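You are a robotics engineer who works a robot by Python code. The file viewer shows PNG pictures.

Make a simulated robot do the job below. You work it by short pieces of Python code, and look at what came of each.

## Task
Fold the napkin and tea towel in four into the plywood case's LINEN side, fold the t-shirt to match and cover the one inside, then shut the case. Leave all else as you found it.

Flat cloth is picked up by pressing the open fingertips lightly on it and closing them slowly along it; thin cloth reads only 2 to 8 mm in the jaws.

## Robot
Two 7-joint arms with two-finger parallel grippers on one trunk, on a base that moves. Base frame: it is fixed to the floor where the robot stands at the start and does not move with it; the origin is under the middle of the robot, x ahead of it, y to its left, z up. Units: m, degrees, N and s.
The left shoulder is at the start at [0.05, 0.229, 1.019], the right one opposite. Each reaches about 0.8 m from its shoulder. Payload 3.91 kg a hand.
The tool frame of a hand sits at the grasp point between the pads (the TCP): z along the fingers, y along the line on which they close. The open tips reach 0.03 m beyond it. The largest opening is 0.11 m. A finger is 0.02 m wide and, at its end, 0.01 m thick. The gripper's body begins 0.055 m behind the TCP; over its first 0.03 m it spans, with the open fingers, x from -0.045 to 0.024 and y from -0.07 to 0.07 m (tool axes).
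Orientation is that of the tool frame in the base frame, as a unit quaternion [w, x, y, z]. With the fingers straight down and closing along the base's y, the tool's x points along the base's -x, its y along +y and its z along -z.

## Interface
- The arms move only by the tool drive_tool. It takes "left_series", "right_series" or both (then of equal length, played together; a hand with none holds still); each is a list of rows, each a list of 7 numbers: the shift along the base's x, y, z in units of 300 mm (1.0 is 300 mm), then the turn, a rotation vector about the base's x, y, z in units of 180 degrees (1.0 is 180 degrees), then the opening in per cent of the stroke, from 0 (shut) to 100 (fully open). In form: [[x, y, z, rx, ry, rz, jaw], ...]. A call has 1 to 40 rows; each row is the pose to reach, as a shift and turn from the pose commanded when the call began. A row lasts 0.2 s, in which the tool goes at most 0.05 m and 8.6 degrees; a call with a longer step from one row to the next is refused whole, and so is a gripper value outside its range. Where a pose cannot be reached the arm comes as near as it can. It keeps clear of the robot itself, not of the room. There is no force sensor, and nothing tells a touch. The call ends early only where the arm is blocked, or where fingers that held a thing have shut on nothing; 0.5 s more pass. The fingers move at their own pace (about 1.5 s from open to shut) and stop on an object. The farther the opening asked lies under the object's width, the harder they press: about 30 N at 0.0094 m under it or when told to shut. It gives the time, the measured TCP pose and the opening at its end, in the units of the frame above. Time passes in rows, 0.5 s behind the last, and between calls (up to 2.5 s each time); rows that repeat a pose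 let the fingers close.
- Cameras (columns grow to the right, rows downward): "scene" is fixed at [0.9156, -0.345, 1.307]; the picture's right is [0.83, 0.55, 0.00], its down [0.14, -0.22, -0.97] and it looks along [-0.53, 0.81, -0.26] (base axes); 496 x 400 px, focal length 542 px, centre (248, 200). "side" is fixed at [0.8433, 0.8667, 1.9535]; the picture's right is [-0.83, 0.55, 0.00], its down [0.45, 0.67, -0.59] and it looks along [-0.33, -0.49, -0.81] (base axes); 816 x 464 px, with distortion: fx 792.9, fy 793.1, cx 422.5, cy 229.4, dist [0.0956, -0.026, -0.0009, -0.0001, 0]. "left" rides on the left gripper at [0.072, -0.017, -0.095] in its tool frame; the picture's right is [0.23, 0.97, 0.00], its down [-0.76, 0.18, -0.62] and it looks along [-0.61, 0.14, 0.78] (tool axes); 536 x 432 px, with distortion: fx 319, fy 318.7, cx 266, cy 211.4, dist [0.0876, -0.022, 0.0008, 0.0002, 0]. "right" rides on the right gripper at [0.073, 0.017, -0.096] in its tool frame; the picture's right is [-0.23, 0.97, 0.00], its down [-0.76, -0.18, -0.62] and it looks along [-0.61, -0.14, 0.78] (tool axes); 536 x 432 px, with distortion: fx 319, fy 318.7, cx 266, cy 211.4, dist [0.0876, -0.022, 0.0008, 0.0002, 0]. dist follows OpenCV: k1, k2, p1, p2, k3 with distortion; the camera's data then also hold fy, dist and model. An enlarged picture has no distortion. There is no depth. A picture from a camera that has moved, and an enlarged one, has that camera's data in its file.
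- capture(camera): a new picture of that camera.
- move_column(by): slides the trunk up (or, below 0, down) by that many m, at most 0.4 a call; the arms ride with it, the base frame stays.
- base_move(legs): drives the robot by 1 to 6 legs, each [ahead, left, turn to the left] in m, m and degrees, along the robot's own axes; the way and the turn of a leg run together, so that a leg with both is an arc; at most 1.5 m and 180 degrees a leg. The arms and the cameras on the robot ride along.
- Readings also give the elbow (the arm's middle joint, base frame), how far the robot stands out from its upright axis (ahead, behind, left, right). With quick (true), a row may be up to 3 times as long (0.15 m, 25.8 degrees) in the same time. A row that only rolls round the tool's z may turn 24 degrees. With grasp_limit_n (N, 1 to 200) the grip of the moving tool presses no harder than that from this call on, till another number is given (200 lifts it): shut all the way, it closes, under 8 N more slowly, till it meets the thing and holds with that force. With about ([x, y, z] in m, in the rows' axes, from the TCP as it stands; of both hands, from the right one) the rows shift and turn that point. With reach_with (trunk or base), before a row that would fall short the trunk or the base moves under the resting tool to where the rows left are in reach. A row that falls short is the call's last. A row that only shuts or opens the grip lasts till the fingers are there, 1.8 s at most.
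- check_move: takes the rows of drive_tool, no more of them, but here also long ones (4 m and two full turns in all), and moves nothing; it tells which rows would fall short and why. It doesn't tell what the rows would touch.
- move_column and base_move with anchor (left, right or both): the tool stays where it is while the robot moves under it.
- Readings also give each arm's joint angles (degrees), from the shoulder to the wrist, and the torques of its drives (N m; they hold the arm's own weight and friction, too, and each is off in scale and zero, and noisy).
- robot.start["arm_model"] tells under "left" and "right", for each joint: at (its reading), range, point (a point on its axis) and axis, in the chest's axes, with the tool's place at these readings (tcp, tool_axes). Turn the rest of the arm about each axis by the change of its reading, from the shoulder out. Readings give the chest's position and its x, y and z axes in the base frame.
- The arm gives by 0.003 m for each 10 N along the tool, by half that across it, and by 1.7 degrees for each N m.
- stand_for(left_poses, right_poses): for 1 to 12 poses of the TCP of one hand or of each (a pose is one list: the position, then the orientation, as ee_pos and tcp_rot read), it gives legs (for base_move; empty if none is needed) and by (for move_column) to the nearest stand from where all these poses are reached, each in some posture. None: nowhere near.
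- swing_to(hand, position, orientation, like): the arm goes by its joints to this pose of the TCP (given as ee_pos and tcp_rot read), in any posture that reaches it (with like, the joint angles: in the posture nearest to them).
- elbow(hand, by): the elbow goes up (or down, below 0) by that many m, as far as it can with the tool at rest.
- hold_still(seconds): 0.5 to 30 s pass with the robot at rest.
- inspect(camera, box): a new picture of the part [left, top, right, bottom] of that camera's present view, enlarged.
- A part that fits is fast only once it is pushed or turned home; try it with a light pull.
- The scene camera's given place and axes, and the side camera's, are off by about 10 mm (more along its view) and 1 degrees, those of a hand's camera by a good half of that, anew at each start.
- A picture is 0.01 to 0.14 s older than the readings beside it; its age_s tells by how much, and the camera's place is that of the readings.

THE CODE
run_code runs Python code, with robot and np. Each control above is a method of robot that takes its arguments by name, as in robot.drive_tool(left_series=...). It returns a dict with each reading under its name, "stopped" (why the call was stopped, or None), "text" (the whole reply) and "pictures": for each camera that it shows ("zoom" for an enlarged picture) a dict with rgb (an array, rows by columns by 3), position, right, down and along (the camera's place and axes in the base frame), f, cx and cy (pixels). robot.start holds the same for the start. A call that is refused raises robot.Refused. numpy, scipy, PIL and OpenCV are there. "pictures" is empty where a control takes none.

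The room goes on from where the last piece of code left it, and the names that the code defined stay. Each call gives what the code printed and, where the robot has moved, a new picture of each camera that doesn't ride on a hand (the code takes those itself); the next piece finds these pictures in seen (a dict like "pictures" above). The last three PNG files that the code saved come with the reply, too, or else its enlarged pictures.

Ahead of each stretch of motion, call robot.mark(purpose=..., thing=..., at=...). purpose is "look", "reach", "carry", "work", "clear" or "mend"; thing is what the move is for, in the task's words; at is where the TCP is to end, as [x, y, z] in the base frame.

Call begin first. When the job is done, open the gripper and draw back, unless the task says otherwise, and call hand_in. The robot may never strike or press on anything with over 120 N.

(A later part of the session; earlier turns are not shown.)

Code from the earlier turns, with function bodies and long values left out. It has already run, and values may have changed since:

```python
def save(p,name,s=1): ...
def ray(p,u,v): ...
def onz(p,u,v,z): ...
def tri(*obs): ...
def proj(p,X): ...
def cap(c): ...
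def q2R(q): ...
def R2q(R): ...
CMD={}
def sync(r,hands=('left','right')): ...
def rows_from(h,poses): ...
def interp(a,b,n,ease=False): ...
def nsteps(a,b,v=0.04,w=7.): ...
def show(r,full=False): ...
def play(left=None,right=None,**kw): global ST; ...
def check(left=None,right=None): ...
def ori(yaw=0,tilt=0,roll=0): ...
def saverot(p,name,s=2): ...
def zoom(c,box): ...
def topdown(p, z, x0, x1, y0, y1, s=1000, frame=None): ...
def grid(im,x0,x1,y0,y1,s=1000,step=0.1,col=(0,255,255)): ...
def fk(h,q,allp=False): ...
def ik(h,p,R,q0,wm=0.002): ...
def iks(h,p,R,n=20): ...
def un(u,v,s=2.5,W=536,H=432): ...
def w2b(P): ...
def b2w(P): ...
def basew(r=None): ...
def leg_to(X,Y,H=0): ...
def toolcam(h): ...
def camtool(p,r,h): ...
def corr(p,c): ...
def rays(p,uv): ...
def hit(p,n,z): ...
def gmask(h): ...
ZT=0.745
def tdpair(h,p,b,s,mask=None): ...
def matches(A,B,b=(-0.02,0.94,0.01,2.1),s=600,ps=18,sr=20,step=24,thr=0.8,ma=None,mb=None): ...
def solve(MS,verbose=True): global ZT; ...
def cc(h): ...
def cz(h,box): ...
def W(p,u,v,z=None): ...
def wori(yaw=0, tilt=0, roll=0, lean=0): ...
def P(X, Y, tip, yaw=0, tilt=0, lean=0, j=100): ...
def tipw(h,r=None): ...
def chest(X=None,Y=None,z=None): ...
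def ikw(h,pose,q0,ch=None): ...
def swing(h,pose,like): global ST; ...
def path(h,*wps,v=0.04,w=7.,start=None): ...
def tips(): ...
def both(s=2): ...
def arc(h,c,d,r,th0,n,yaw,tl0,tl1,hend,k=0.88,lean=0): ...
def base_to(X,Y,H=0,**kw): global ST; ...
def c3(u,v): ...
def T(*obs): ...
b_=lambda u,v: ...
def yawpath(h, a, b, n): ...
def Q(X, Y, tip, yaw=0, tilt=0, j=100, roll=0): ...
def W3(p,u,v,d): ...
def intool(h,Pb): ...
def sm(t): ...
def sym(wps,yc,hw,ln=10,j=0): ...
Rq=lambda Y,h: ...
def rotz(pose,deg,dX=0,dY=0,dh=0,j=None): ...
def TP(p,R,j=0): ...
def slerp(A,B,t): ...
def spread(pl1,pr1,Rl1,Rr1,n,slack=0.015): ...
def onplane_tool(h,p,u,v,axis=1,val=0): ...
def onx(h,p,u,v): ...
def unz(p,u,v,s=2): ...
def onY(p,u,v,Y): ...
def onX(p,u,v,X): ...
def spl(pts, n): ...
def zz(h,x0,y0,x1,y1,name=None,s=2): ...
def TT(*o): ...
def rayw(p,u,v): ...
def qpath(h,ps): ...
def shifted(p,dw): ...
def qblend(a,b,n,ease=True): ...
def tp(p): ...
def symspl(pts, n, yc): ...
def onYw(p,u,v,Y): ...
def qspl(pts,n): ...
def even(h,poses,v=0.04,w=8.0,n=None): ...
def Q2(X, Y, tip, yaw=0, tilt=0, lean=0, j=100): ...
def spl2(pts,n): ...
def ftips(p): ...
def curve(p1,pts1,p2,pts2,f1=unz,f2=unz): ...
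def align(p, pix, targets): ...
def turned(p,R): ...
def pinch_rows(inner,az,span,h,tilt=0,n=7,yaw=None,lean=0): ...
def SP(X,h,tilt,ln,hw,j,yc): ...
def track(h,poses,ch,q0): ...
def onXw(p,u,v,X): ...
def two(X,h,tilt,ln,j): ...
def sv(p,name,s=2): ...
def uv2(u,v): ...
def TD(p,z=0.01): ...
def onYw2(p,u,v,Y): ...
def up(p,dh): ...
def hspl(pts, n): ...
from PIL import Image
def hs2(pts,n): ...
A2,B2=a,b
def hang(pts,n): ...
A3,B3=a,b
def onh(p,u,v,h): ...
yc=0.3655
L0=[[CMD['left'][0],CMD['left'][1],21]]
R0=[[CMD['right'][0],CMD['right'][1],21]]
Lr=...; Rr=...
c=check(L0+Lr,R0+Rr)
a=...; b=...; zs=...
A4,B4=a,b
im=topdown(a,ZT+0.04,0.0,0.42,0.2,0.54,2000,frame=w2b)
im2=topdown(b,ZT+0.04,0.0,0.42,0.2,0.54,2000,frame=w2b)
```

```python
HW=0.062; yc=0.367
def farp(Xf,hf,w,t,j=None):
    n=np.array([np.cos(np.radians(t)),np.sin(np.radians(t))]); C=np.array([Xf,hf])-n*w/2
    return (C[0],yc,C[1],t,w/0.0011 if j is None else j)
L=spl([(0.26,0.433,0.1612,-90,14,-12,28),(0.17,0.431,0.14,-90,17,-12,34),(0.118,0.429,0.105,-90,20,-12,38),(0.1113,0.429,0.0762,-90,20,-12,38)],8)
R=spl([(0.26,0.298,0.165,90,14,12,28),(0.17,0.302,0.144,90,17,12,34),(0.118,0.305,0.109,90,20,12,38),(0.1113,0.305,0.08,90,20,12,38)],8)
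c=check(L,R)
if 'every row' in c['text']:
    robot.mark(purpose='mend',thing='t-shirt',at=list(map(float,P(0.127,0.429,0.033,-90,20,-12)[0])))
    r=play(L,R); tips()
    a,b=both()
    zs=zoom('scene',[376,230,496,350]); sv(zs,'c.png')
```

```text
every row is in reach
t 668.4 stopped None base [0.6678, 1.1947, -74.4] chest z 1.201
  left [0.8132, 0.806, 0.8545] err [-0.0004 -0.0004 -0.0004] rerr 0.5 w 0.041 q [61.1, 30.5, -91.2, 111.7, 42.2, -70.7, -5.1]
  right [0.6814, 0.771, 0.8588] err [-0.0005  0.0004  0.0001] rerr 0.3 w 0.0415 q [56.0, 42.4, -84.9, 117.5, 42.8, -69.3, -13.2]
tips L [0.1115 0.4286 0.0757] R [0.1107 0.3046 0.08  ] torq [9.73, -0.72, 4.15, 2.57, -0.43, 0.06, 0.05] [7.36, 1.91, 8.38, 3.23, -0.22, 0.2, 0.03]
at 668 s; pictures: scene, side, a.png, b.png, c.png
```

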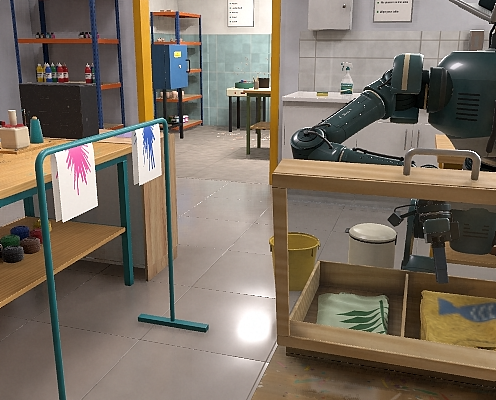

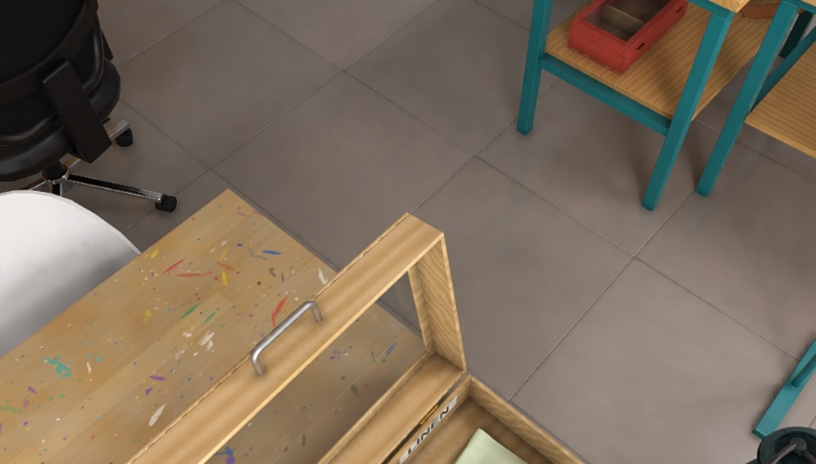

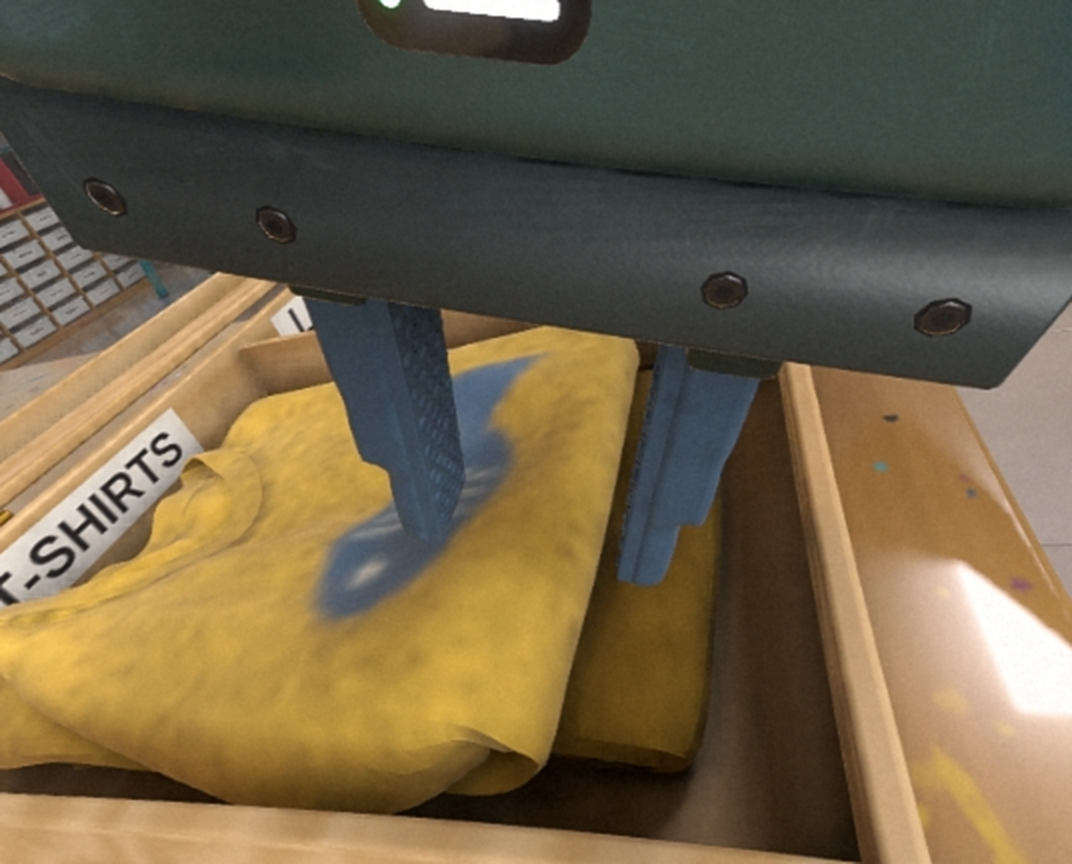

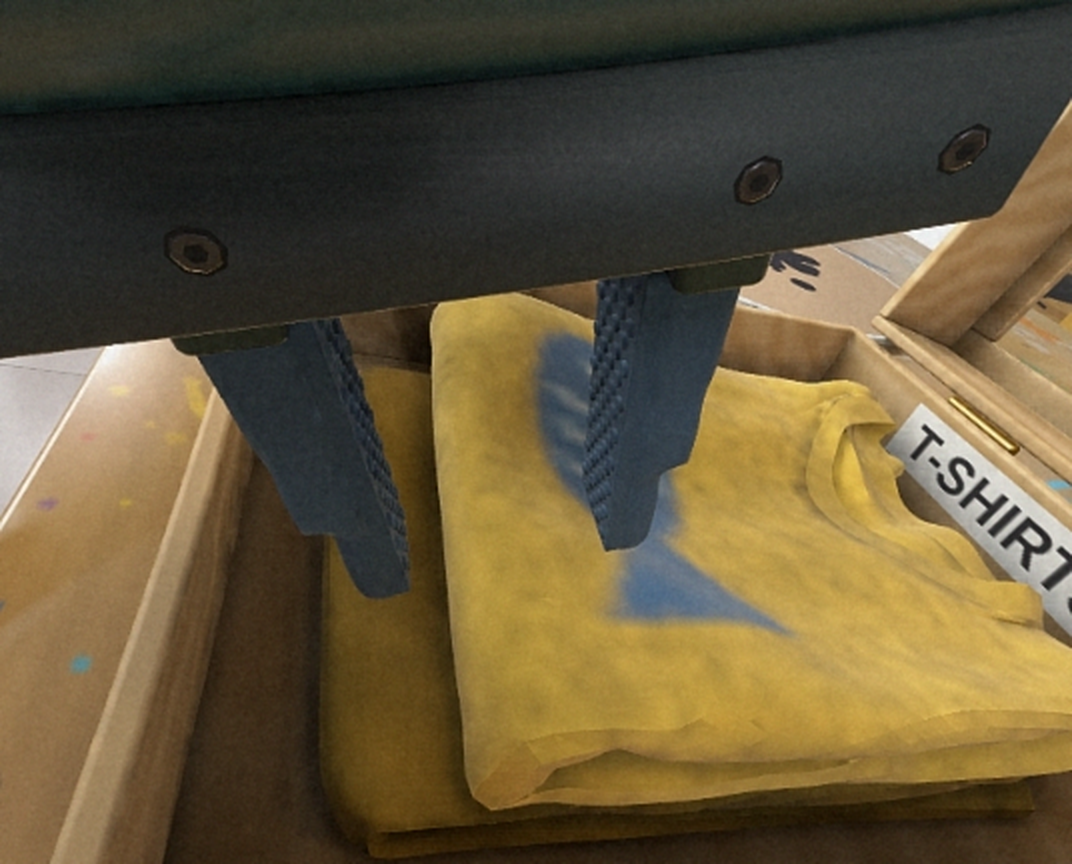

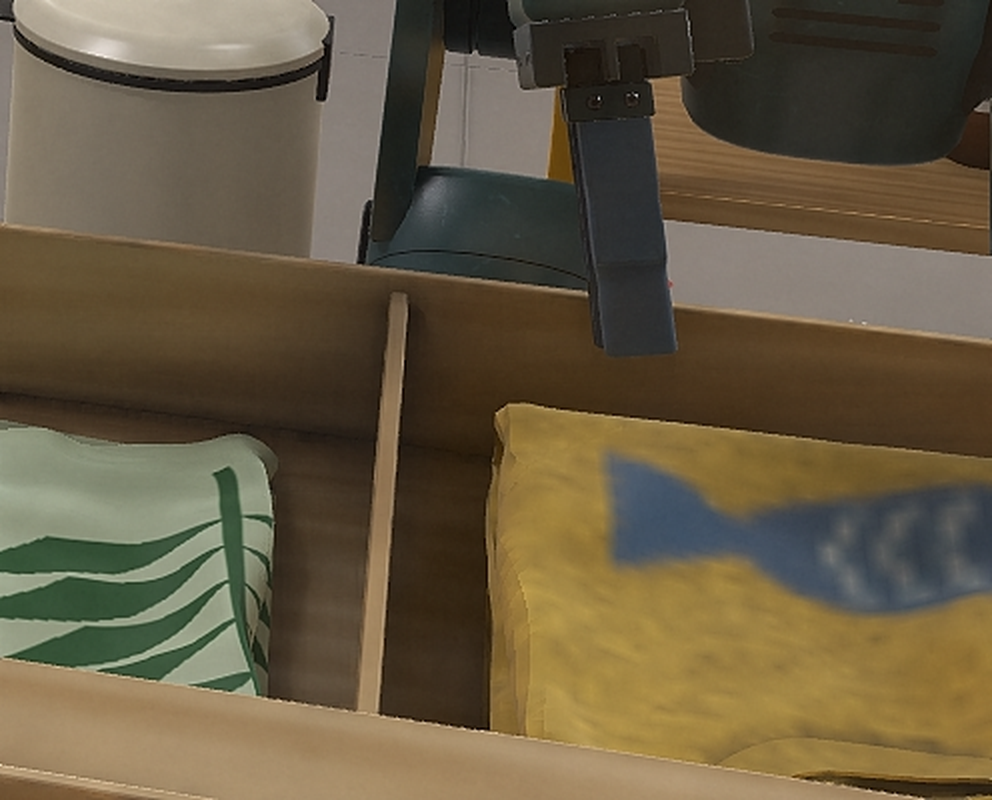

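```python
A5,B5=a,b
print('cams',b2w(a['position'])-[0,0,ZT],b2w(b['position'])-[0,0,ZT])
print('roll L',[[onh(a,*unz(a,*p),h)[:2] for h in (0.035,0.045)] for p in [(545,765),(572,650),(607,500),(636,370)]])
print('roll R',[[onh(b,*unz(b,*p),h)[:2] for h in (0.035,0.045)] for p in [(470,790),(452,640),(440,480),(431,330)]])
print('sample L',[onh(a,*unz(a,*p),0.016)[:2] for p in [(690,768),(708,680),(720,530)]])
print('sample R',[onh(b,*unz(b,*p),0.016)[:2] for p in [(345,835),(320,720),(325,550)]])
print('wall top inner',[onh(a,*unz(a,*p),0.065)[:2] for p in [(885,860),(783,370)]],[onh(b,*unz(b,*p),0.065)[:2] for p in [(95,860),(228,390)]])
print('wall foot',[onh(a,*unz(a,*p),0.008)[:2] for p in [(855,860),(778,400)]],[onh(b,*unz(b,*p),0.008)[:2] for p in [(175,860),(250,470)]])
print('tail near',TT((a,553,353),(b,607,617)),'eye',TT((a,367,573),(B4,228,498)))
print('R sample corner',TT((b,1033,810),(B2 if 0 else B4,662,822)))
```

```text
cams [0.0523 0.5334 0.1783] [0.0691 0.2046 0.1784]
roll L [[array([0.1121, 0.466 ]), array([0.1079, 0.4708])], [array([0.1114, 0.4357]), array([0.1073, 0.4425])], [array([0.1102, 0.3771]), array([0.1062, 0.388 ])], [array([0.1095, 0.2947]), array([0.1055, 0.3114])]]
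roll R [[array([0.1108, 0.2697]), array([0.1079, 0.2652])], [array([0.1104, 0.3077]), array([0.1075, 0.3005])], [array([0.1127, 0.3725]), array([0.1096, 0.3608])], [array([0.118 , 0.4823]), array([0.1146, 0.4629])]]
sample L [array([0.0826, 0.4544]), array([0.0786, 0.4307]), array([0.0758, 0.3747])]
sample R [array([0.087 , 0.2715]), array([0.0799, 0.2984]), array([0.0778, 0.3556])]
wall top inner [array([0.0461, 0.488 ]), array([0.0513, 0.3567])] [array([0.0491, 0.2521]), array([0.0472, 0.3684])]
wall foot [array([0.0488, 0.466 ]), array([0.054 , 0.2909])] [array([0.0536, 0.274 ]), array([0.0506, 0.4011])]
tail near (array([0.144 , 0.3   , 0.0538]), np.float64(0.0026)) eye (array([0.1755, 0.425 , 0.0554]), np.float64(0.0025))
R sample corner (array([ 0.365 ,  0.2922, -0.03  ]), np.float64(0.0124))
at 668 s; pictures: none, as the robot has not moved
```

```python
def HP(X,yc_,h,t,j): return P(X,yc_+HW,h-0.0036,-90,t,-12,j),P(X,yc_-HW,h,90,t,12,j)
seq=[(0.131,0.076,0.042,38),(0.131,0.062,0.042,38),(0.131,0.0515,0.042,38),(0.131,0.0475,0.035,38),(0.131,0.045,0.028,32),(0.131,0.0425,0.021,25.5),(0.131,0.040,0.014,19),(0.131,0.038,0.008,12.5),(0.131,0.038,0.008,0)]
PP=[HP(*farp(Xf,hf,w,20,j)) for Xf,hf,w,j in seq]
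L=[p[0] for p in PP]; R=[p[1] for p in PP]
c=check(L,R)
if 'every row' in c['text']:
    r=play(L,R); tips()
    a,b=both()
    zs=zoom('scene',[376,230,496,350]); sv(zs,'c.png')
```

```text
every row is in reach
t 675.3 stopped None base [0.6678, 1.1947, -74.4] chest z 1.201
  left [0.8169, 0.7905, 0.8156] err [-0.0008 -0.0005  0.0038] rerr 0.6 w 0.0088 q [58.0, 28.7, -92.6, 104.0, 39.2, -64.8, -8.0]
  right [0.6865, 0.7551, 0.8181] err [ 0.0005 -0.0001  0.0027] rerr 0.3 w 0.0083 q [52.9, 40.0, -86.1, 109.4, 40.1, -63.4, -15.9]
tips L [0.1277 0.428  0.037 ] R [0.1275 0.3054 0.0394] torq [7.7, 0.48, 1.94, 1.18, 0.11, -0.25, 0.05] [6.07, 2.47, 5.66, 1.65, -0.03, -0.15, 0.05]
at 675 s; pictures: scene, side, a.png, b.png, c.png
```

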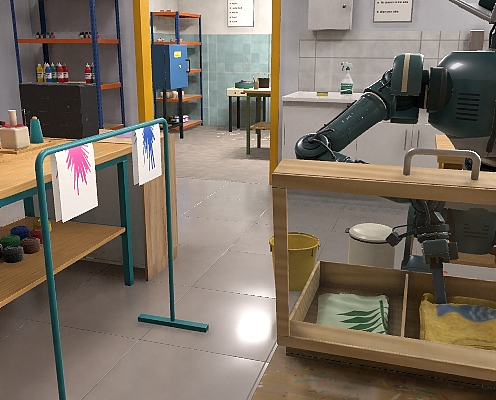

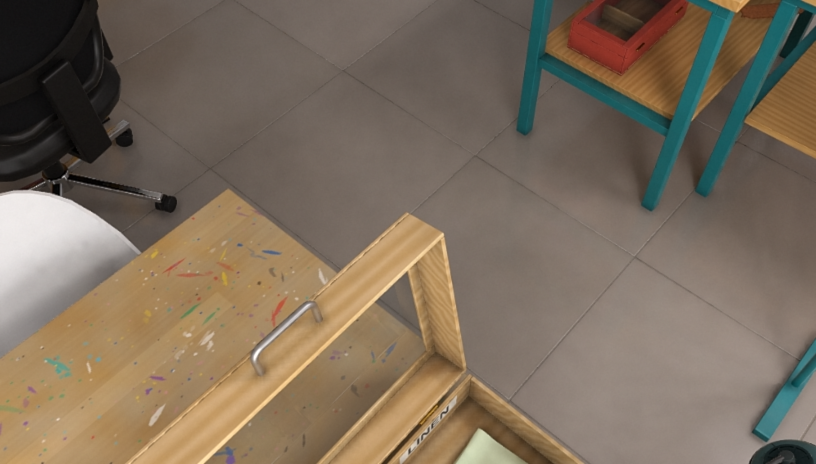

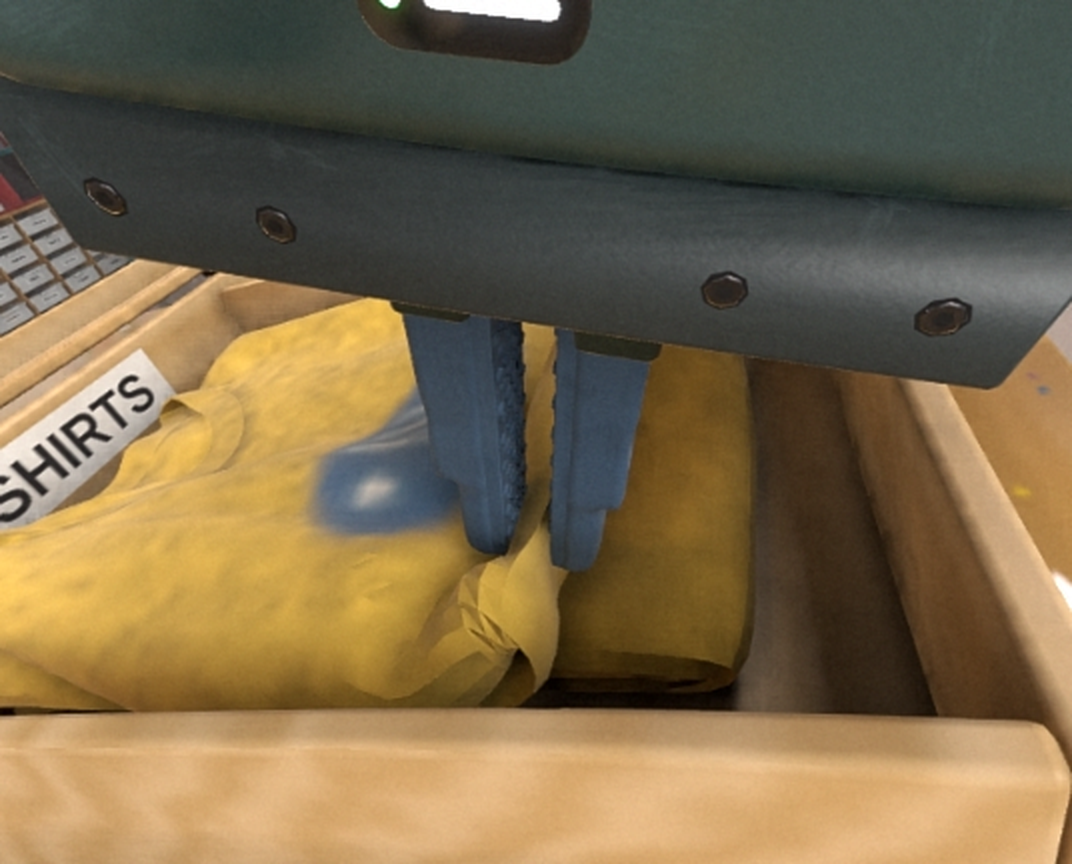

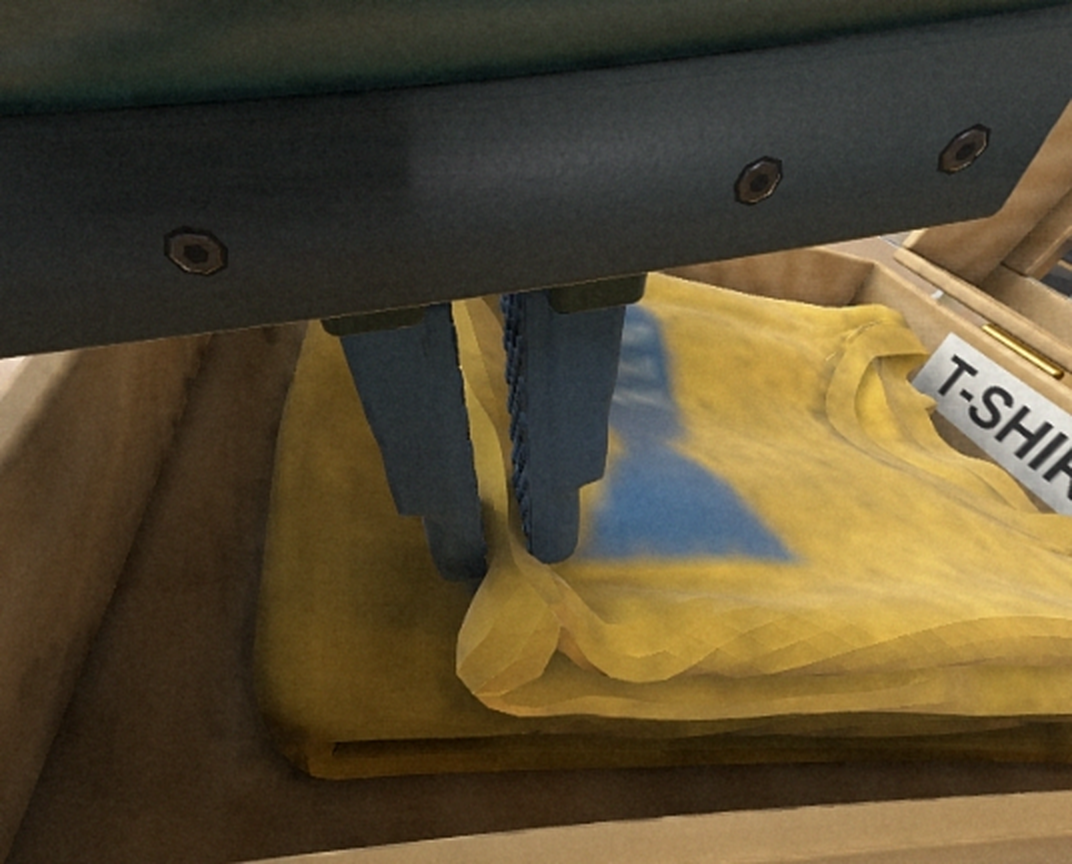

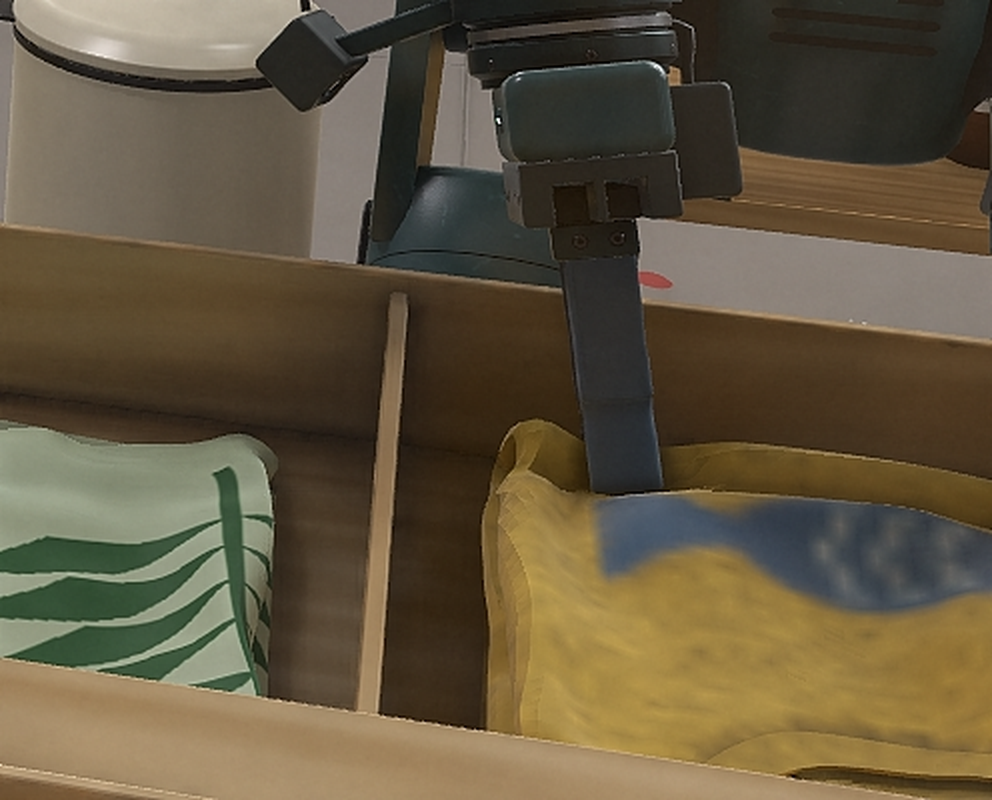

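```python
def hang(pts,n):
    L=spl([(X,yc_+HW,h-0.0036,-90,t,-12,j) for X,yc_,h,t,j in pts],n); R=spl([(X,yc_-HW,h,90,t,12,j) for X,yc_,h,t,j in pts],n)
    return L,R
L,R=hang([(0.1272,yc,0.0366,20,0),(0.1255,yc,0.046,21,0),(0.112,yc-0.001,0.049,23,0),(0.095,yc-0.002,0.047,24,0)],7)
c=check(L,R)
if 'every row' in c['text']:
    robot.mark(purpose='mend',thing='t-shirt',at=list(map(float,L[-1][0])))
    r=play(L,R); tips()
    a,b=both()
    zs=zoom('scene',[376,230,496,350]); sv(zs,'c.png')
```

```text
every row is in reach
t 677.2 stopped None base [0.6678, 1.1947, -74.4] chest z 1.201
  left [0.8068, 0.8231, 0.8218] err [-0.0001 -0.0003  0.0004] rerr 0.1 w 0.0078 q [55.4, 30.2, -94.0, 112.5, 29.8, -69.4, -1.0]
  right [0.6747, 0.7879, 0.8251] err [-0.0005  0.0003  0.0001] rerr 0.4 w 0.0075 q [49.6, 43.0, -87.1, 118.4, 30.5, -66.5, -9.3]
tips L [0.0953 0.4269 0.0438] R [0.0945 0.3025 0.0471] torq [8.38, -0.85, 3.19, 2.7, -0.3, 0.03, 0.06] [6.58, 1.48, 7.09, 3.31, -0.18, 0.16, 0.04]
at 677 s; pictures: scene, side, a.png, b.png, c.png
```

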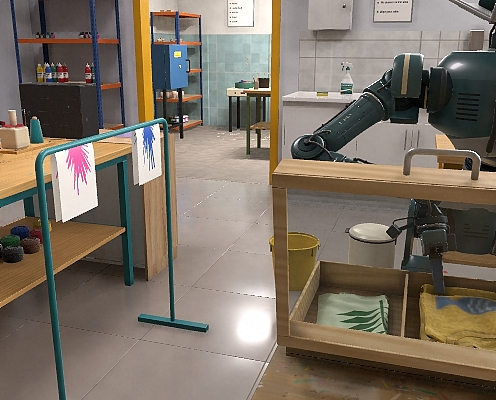

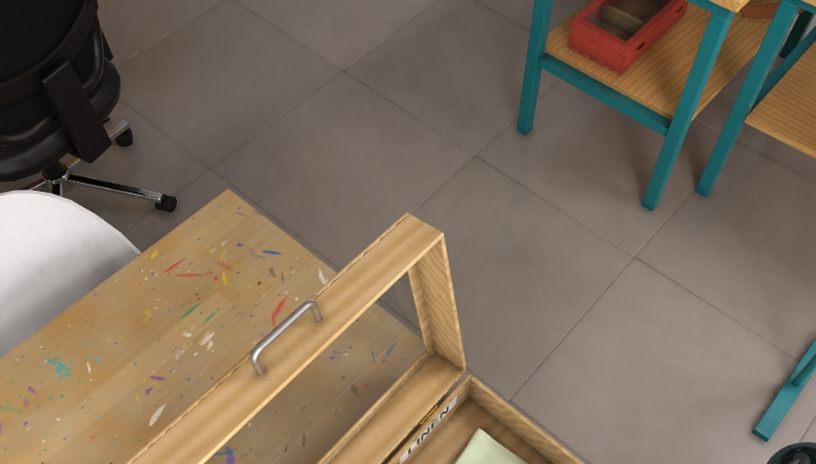

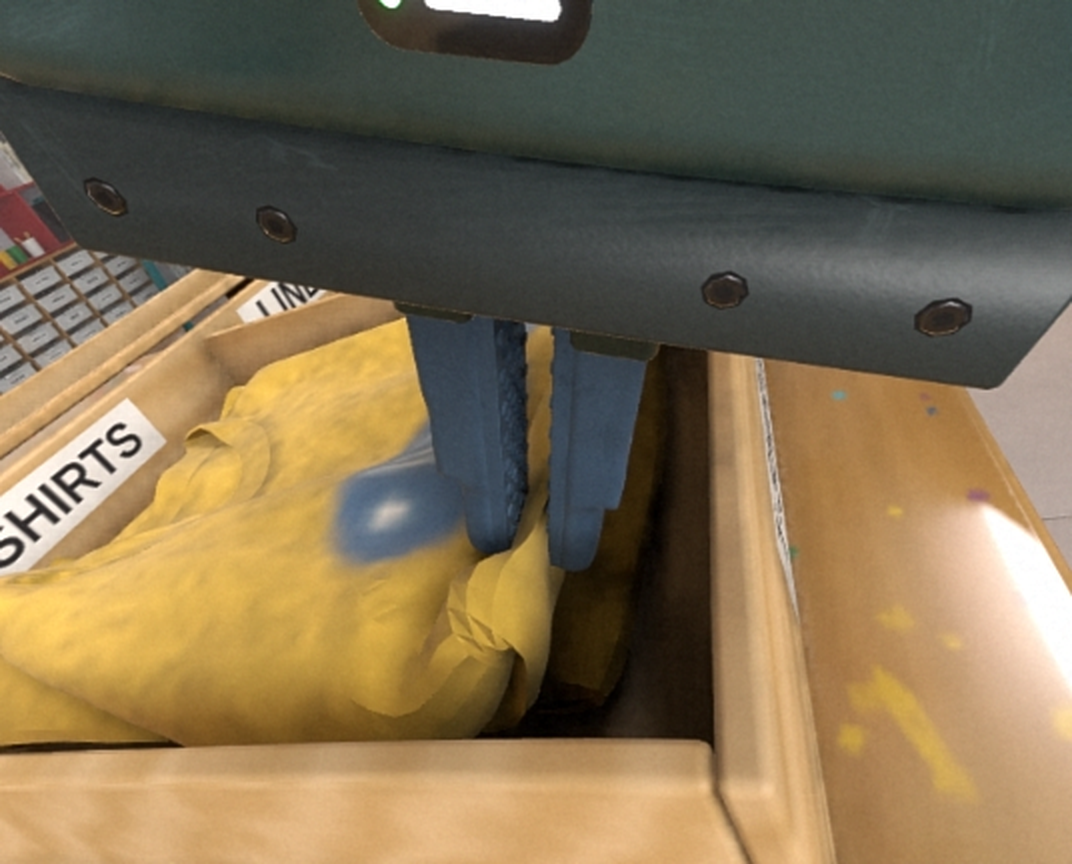

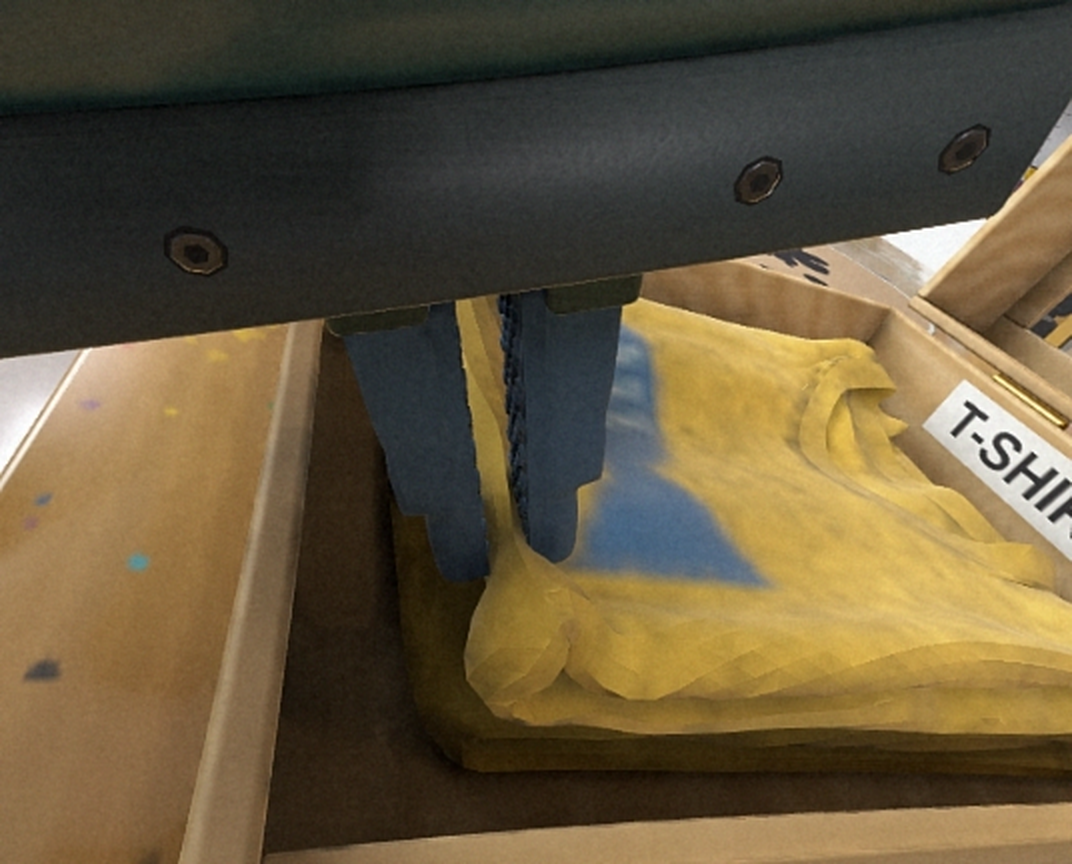

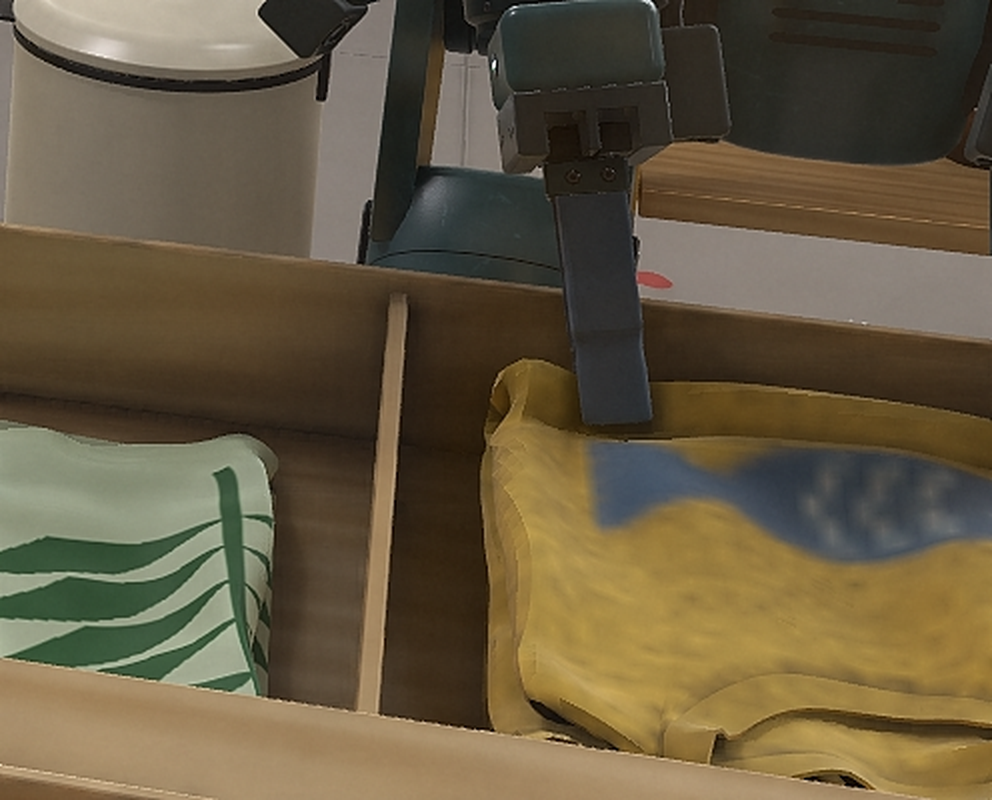

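```python
A6,B6=a,b
print('neck L',TT((b,896,390),(A4,402,708)) , [onh(b,*unz(b,896,390),h) for h in (0.045,0.051)])
print('neck R',[onh(a,*unz(a,185,437),h) for h in (0.035,0.04,0.045)])
print('tail far',[onh(b,*unz(b,775,586),h) for h in (0.04,0.045,0.05)])
print('eye',[onh(a,*unz(a,387,515),h) for h in (0.045,0.05,0.055)])
print('sample R',[onh(b,*unz(b,*p),0.016)[:2] for p in [(440,750),(410,680),(393,530)]],'L',[onh(a,*unz(a,*p),0.016)[:2] for p in [(606,700),(628,640),(660,470)]])
print('scene neck R',[onh(zs,*uv2(718,735),h+0.021) for h in (0.035,0.04,0.045)])
z1=zz('right',780,300,1072,640,'b.png'); z2=zz('left',0,300,340,760,'a.png')
```

```text
neck L (array([0.3337, 0.43  , 0.0528]), np.float64(0.0052)) [array([0.3445, 0.444 , 0.045 ]), array([0.3262, 0.4291, 0.051 ])]
neck R [array([0.3169, 0.3243, 0.035 ]), array([0.3034, 0.334 , 0.04  ]), array([0.29  , 0.3437, 0.045 ])]
tail far [array([0.1775, 0.2997, 0.04  ]), array([0.1711, 0.2949, 0.045 ]), array([0.1647, 0.2902, 0.05  ])]
eye [array([0.1433, 0.4171, 0.045 ]), array([0.1374, 0.423 , 0.05  ]), array([0.1315, 0.4289, 0.055 ])]
sample R [array([0.087 , 0.2689]), array([0.0815, 0.2845]), array([0.079 , 0.3298])] L [array([0.0813, 0.4557]), array([0.078 , 0.4404]), array([0.0749, 0.3789])]
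scene neck R [array([0.2858, 0.3107, 0.056 ]), array([0.2953, 0.3099, 0.061 ]), array([0.3049, 0.3091, 0.066 ])]
at 677 s; pictures: b.png, a.png
```

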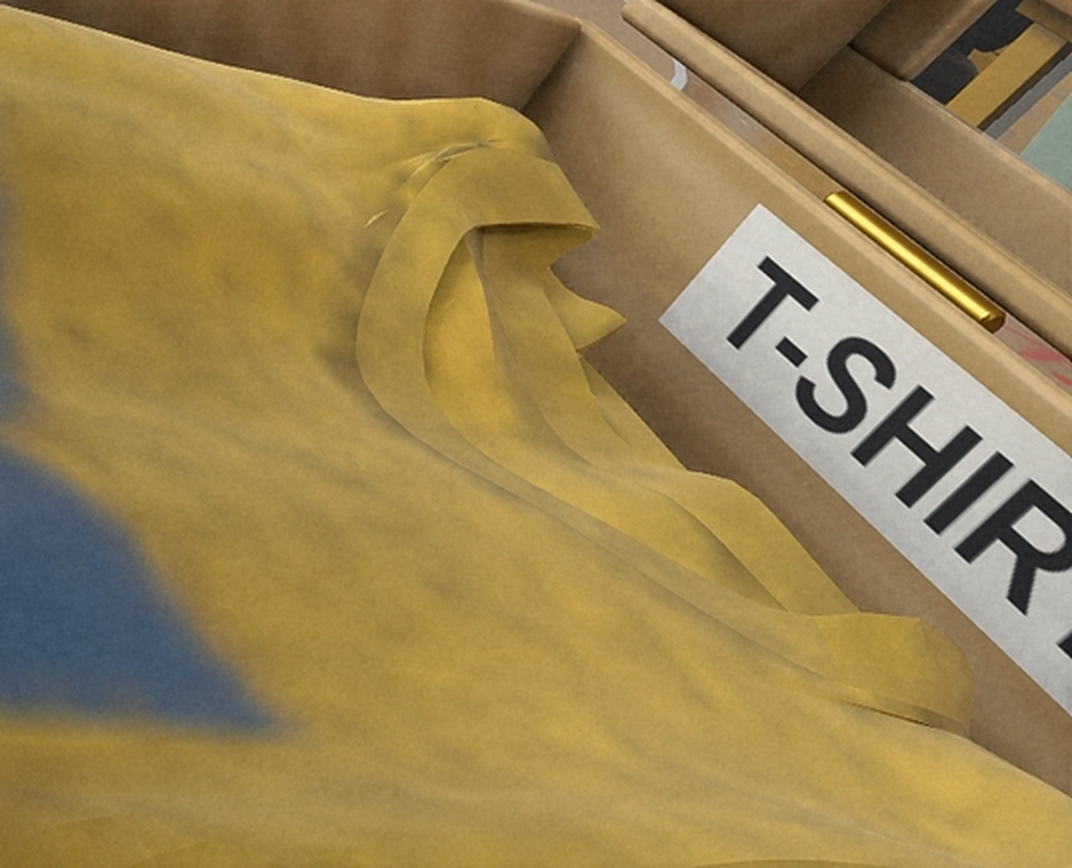

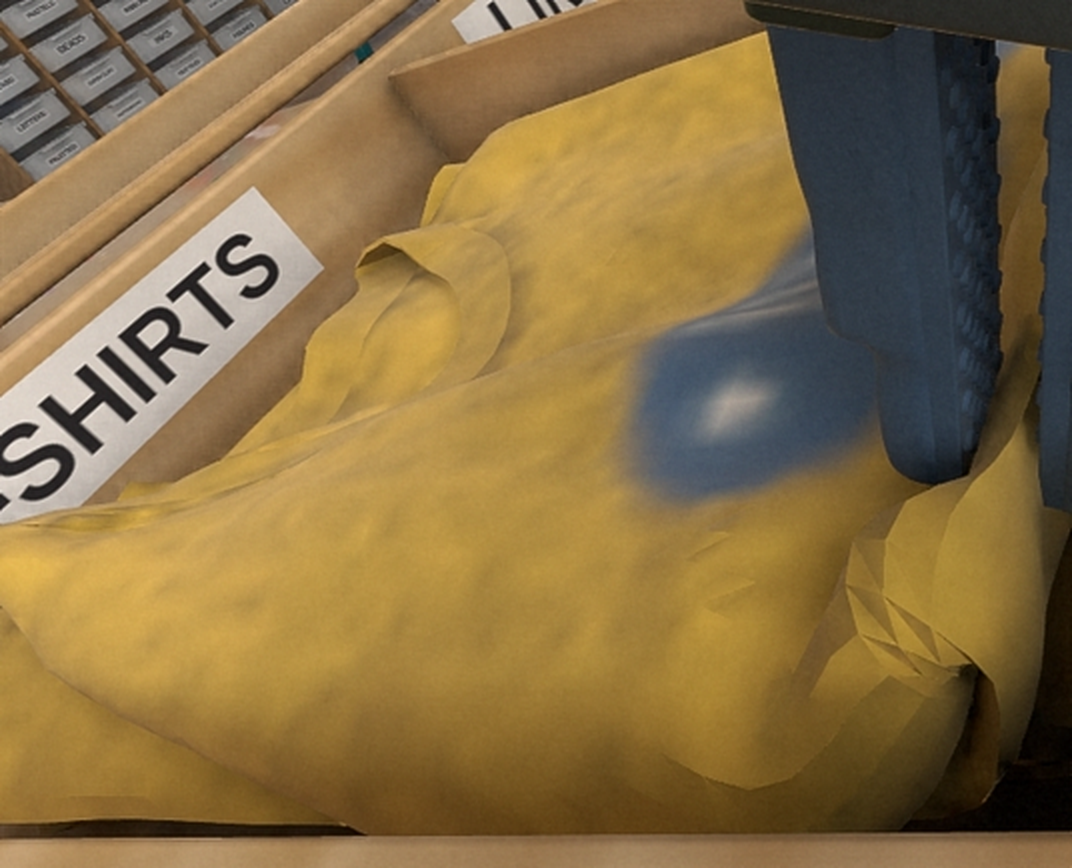

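```python
yc=0.365
L1,R1=hang([(0.095,yc,0.047,24,0),(0.0975,yc,0.042,24,0)],1)
L0=[[L1[-1][0],L1[-1][1],20]]; R0=[[R1[-1][0],R1[-1][1],20]]
L2,R2=hang([(0.0975,yc,0.042,24,20),(0.091,yc,0.06,23,20),(0.088,yc,0.085,21,20),(0.11,yc,0.14,17,20),(0.15,yc,0.2,12,20)],9)
c=check(L1+L0+L2,R1+R0+R2)
if 'every row' in c['text']:
    robot.mark(purpose='clear',thing='t-shirt',at=list(map(float,L2[-1][0])))
    r=play(L1+L0+L2,R1+R0+R2); tips()
    a,b=both()
    zs=zoom('scene',[376,230,496,350]); sv(zs,'c.png')
```

```text
every row is in reach
t 680.5 stopped None base [0.6678, 1.1947, -74.4] chest z 1.2015
  left [0.823, 0.7646, 0.9766] err [ 0.0002 -0.0001  0.0003] rerr 0.2 w 0.0218 q [73.5, 28.3, -78.7, 106.4, 68.5, -82.3, -15.6]
  right [0.6913, 0.7289, 0.9807] err [ 0.0002 -0.      0.0008] rerr 0.2 w 0.0226 q [70.4, 39.6, -73.9, 111.7, 70.5, -83.2, -22.2]
tips L [0.1502 0.4271 0.1968] R [0.1501 0.3031 0.2008] torq [11.26, 0.04, 4.69, 1.24, -0.31, 0.23, 0.07] [8.15, 1.37, 8.86, 1.21, -0.25, 0.45, 0.02]
at 681 s; pictures: scene, side, a.png, b.png, c.png
```

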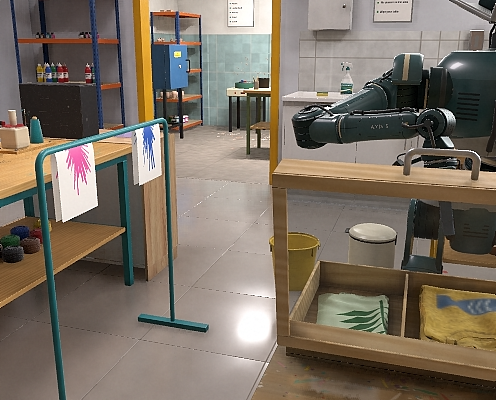

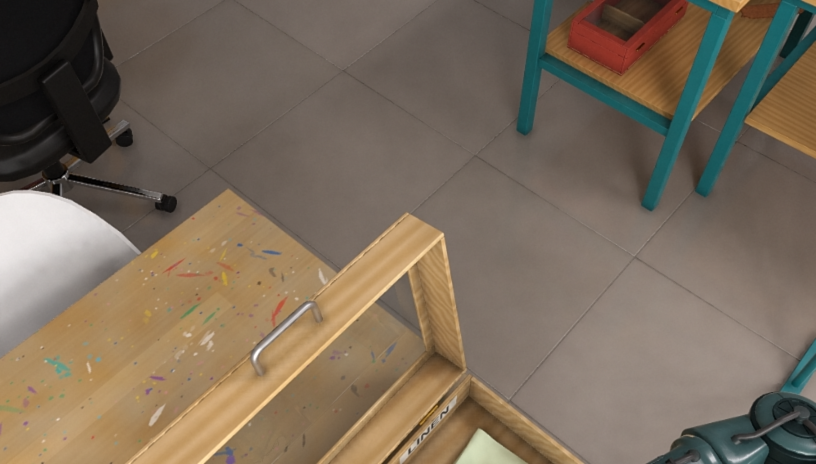

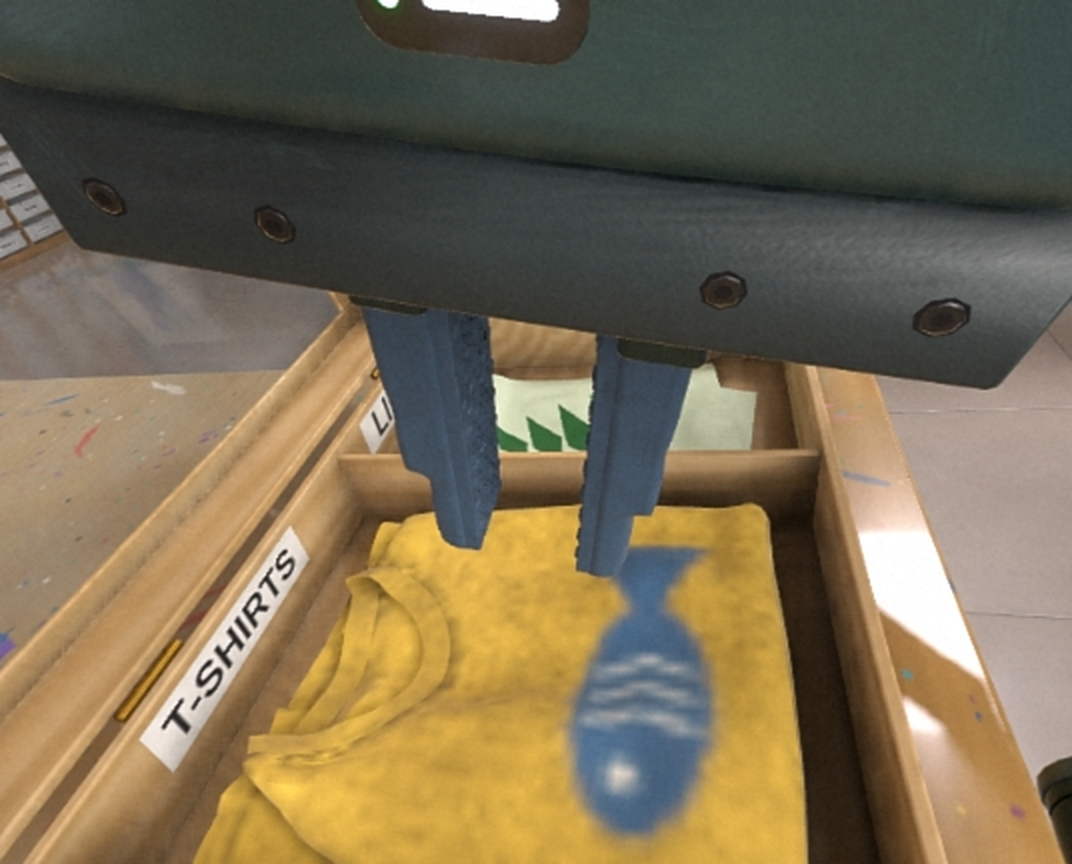

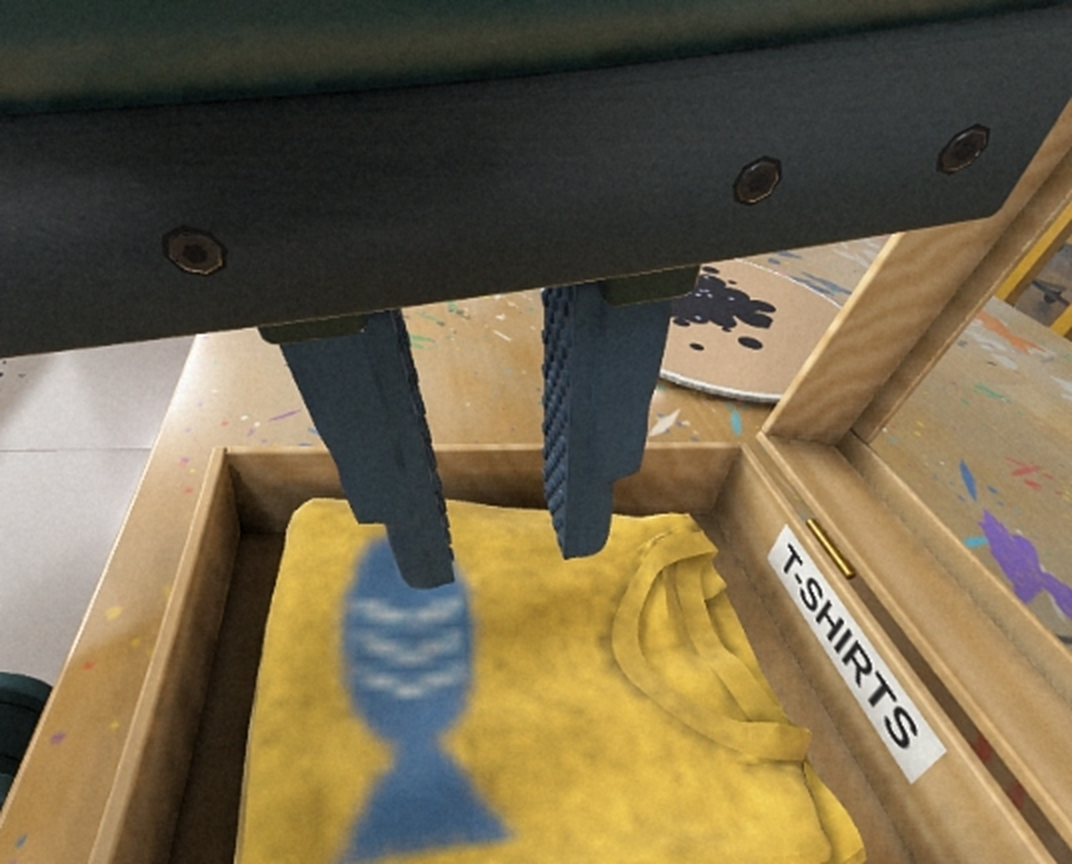

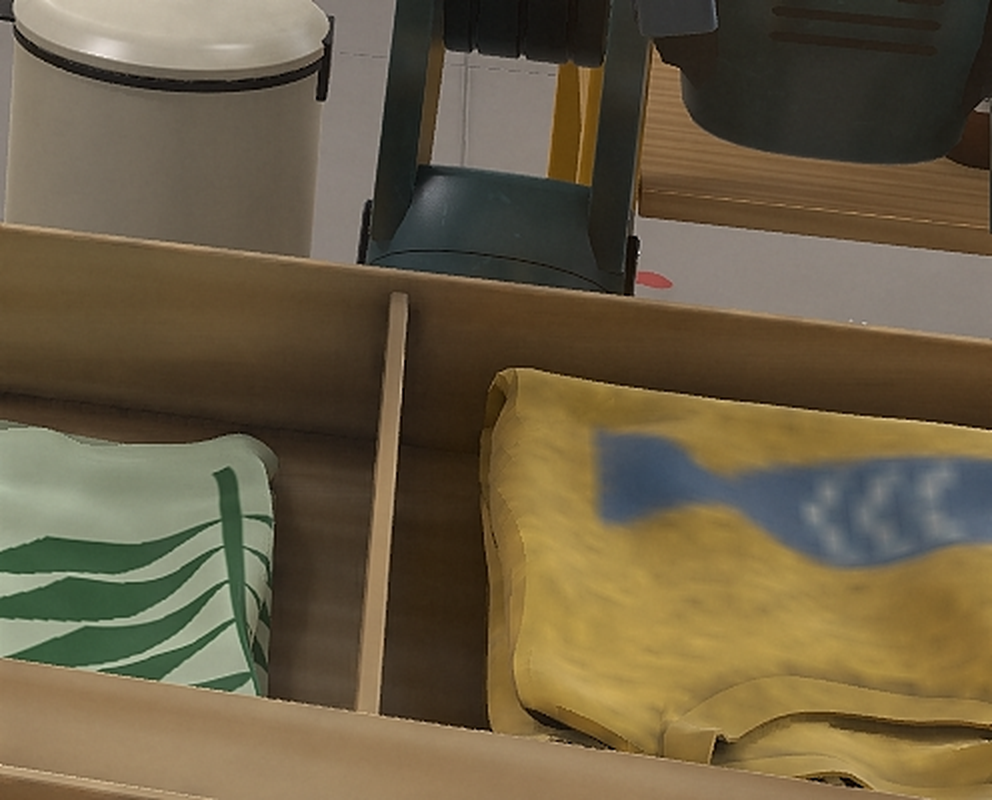

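```python
A7,B7=a,b
print('neck R',TT((a,346,580),(b,809,732)),'neck L',TT((a,249,738),(b,717,553)))
print('tail near',TT((a,712,550),(b,340,862)),'collar bottom',TT((a,449,640),(b,613,640)))
print('eye',[onh(a,*unz(a,620,777),h) for h in (0.05,0.055,0.06)])
print('fold L cam',[onh(a,*unz(a,*p),0.042)[:2] for p in [(765,512),(787,640),(805,860)]],'R cam',[onh(b,*unz(b,*p),0.042)[:2] for p in [(297,510),(262,650),(235,860)]])
print('hem R',[onh(b,*unz(b,*p),0.025)[:2] for p in [(860,838),(830,795)]],[onh(a,*unz(a,*p),0.025)[:2] for p in [(380,524),(370,562)]])
print('hem L',[onh(a,*unz(a,*p),0.028)[:2] for p in [(222,797),(195,860)]],[onh(b,*unz(b,*p),0.03)[:2] for p in [(690,516)]])
im=topdown(a,ZT+0.04,0.0,0.42,0.2,0.54,1600,frame=w2b); im2=topdown(b,ZT+0.04,0.0,0.42,0.2,0.54,1600,frame=w2b)
im3=topdown(A3,ZT+0.02,0.0,0.42,0.2,0.54,1600,frame=w2b)
Image.fromarray(np.hstack([im,im2,im3])).save('c.png')
```

```text
neck R (array([0.3168, 0.3244, 0.0383]), np.float64(0.0011)) neck L (array([0.3114, 0.4216, 0.0499]), np.float64(0.0024))
tail near (array([0.1123, 0.2985, 0.0509]), np.float64(0.0014)) collar bottom (array([0.2318, 0.3685, 0.0553]), np.float64(0.0009))
eye [array([0.1439, 0.4162, 0.05  ]), array([0.1432, 0.4185, 0.055 ]), array([0.1424, 0.4207, 0.06  ])]
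fold L cam [array([0.0835, 0.26  ]), array([0.0783, 0.3417]), array([0.0798, 0.429 ])] R cam [array([0.0842, 0.4777]), array([0.0773, 0.3899]), array([0.0796, 0.3086])]
hem R [array([0.3241, 0.2861]), array([0.3212, 0.3033])] [array([0.3247, 0.2672]), array([0.3166, 0.2997])]
hem L [array([0.3218, 0.4386]), array([0.3174, 0.4622])] [array([0.3252, 0.4727])]
at 681 s; pictures: c.png
```

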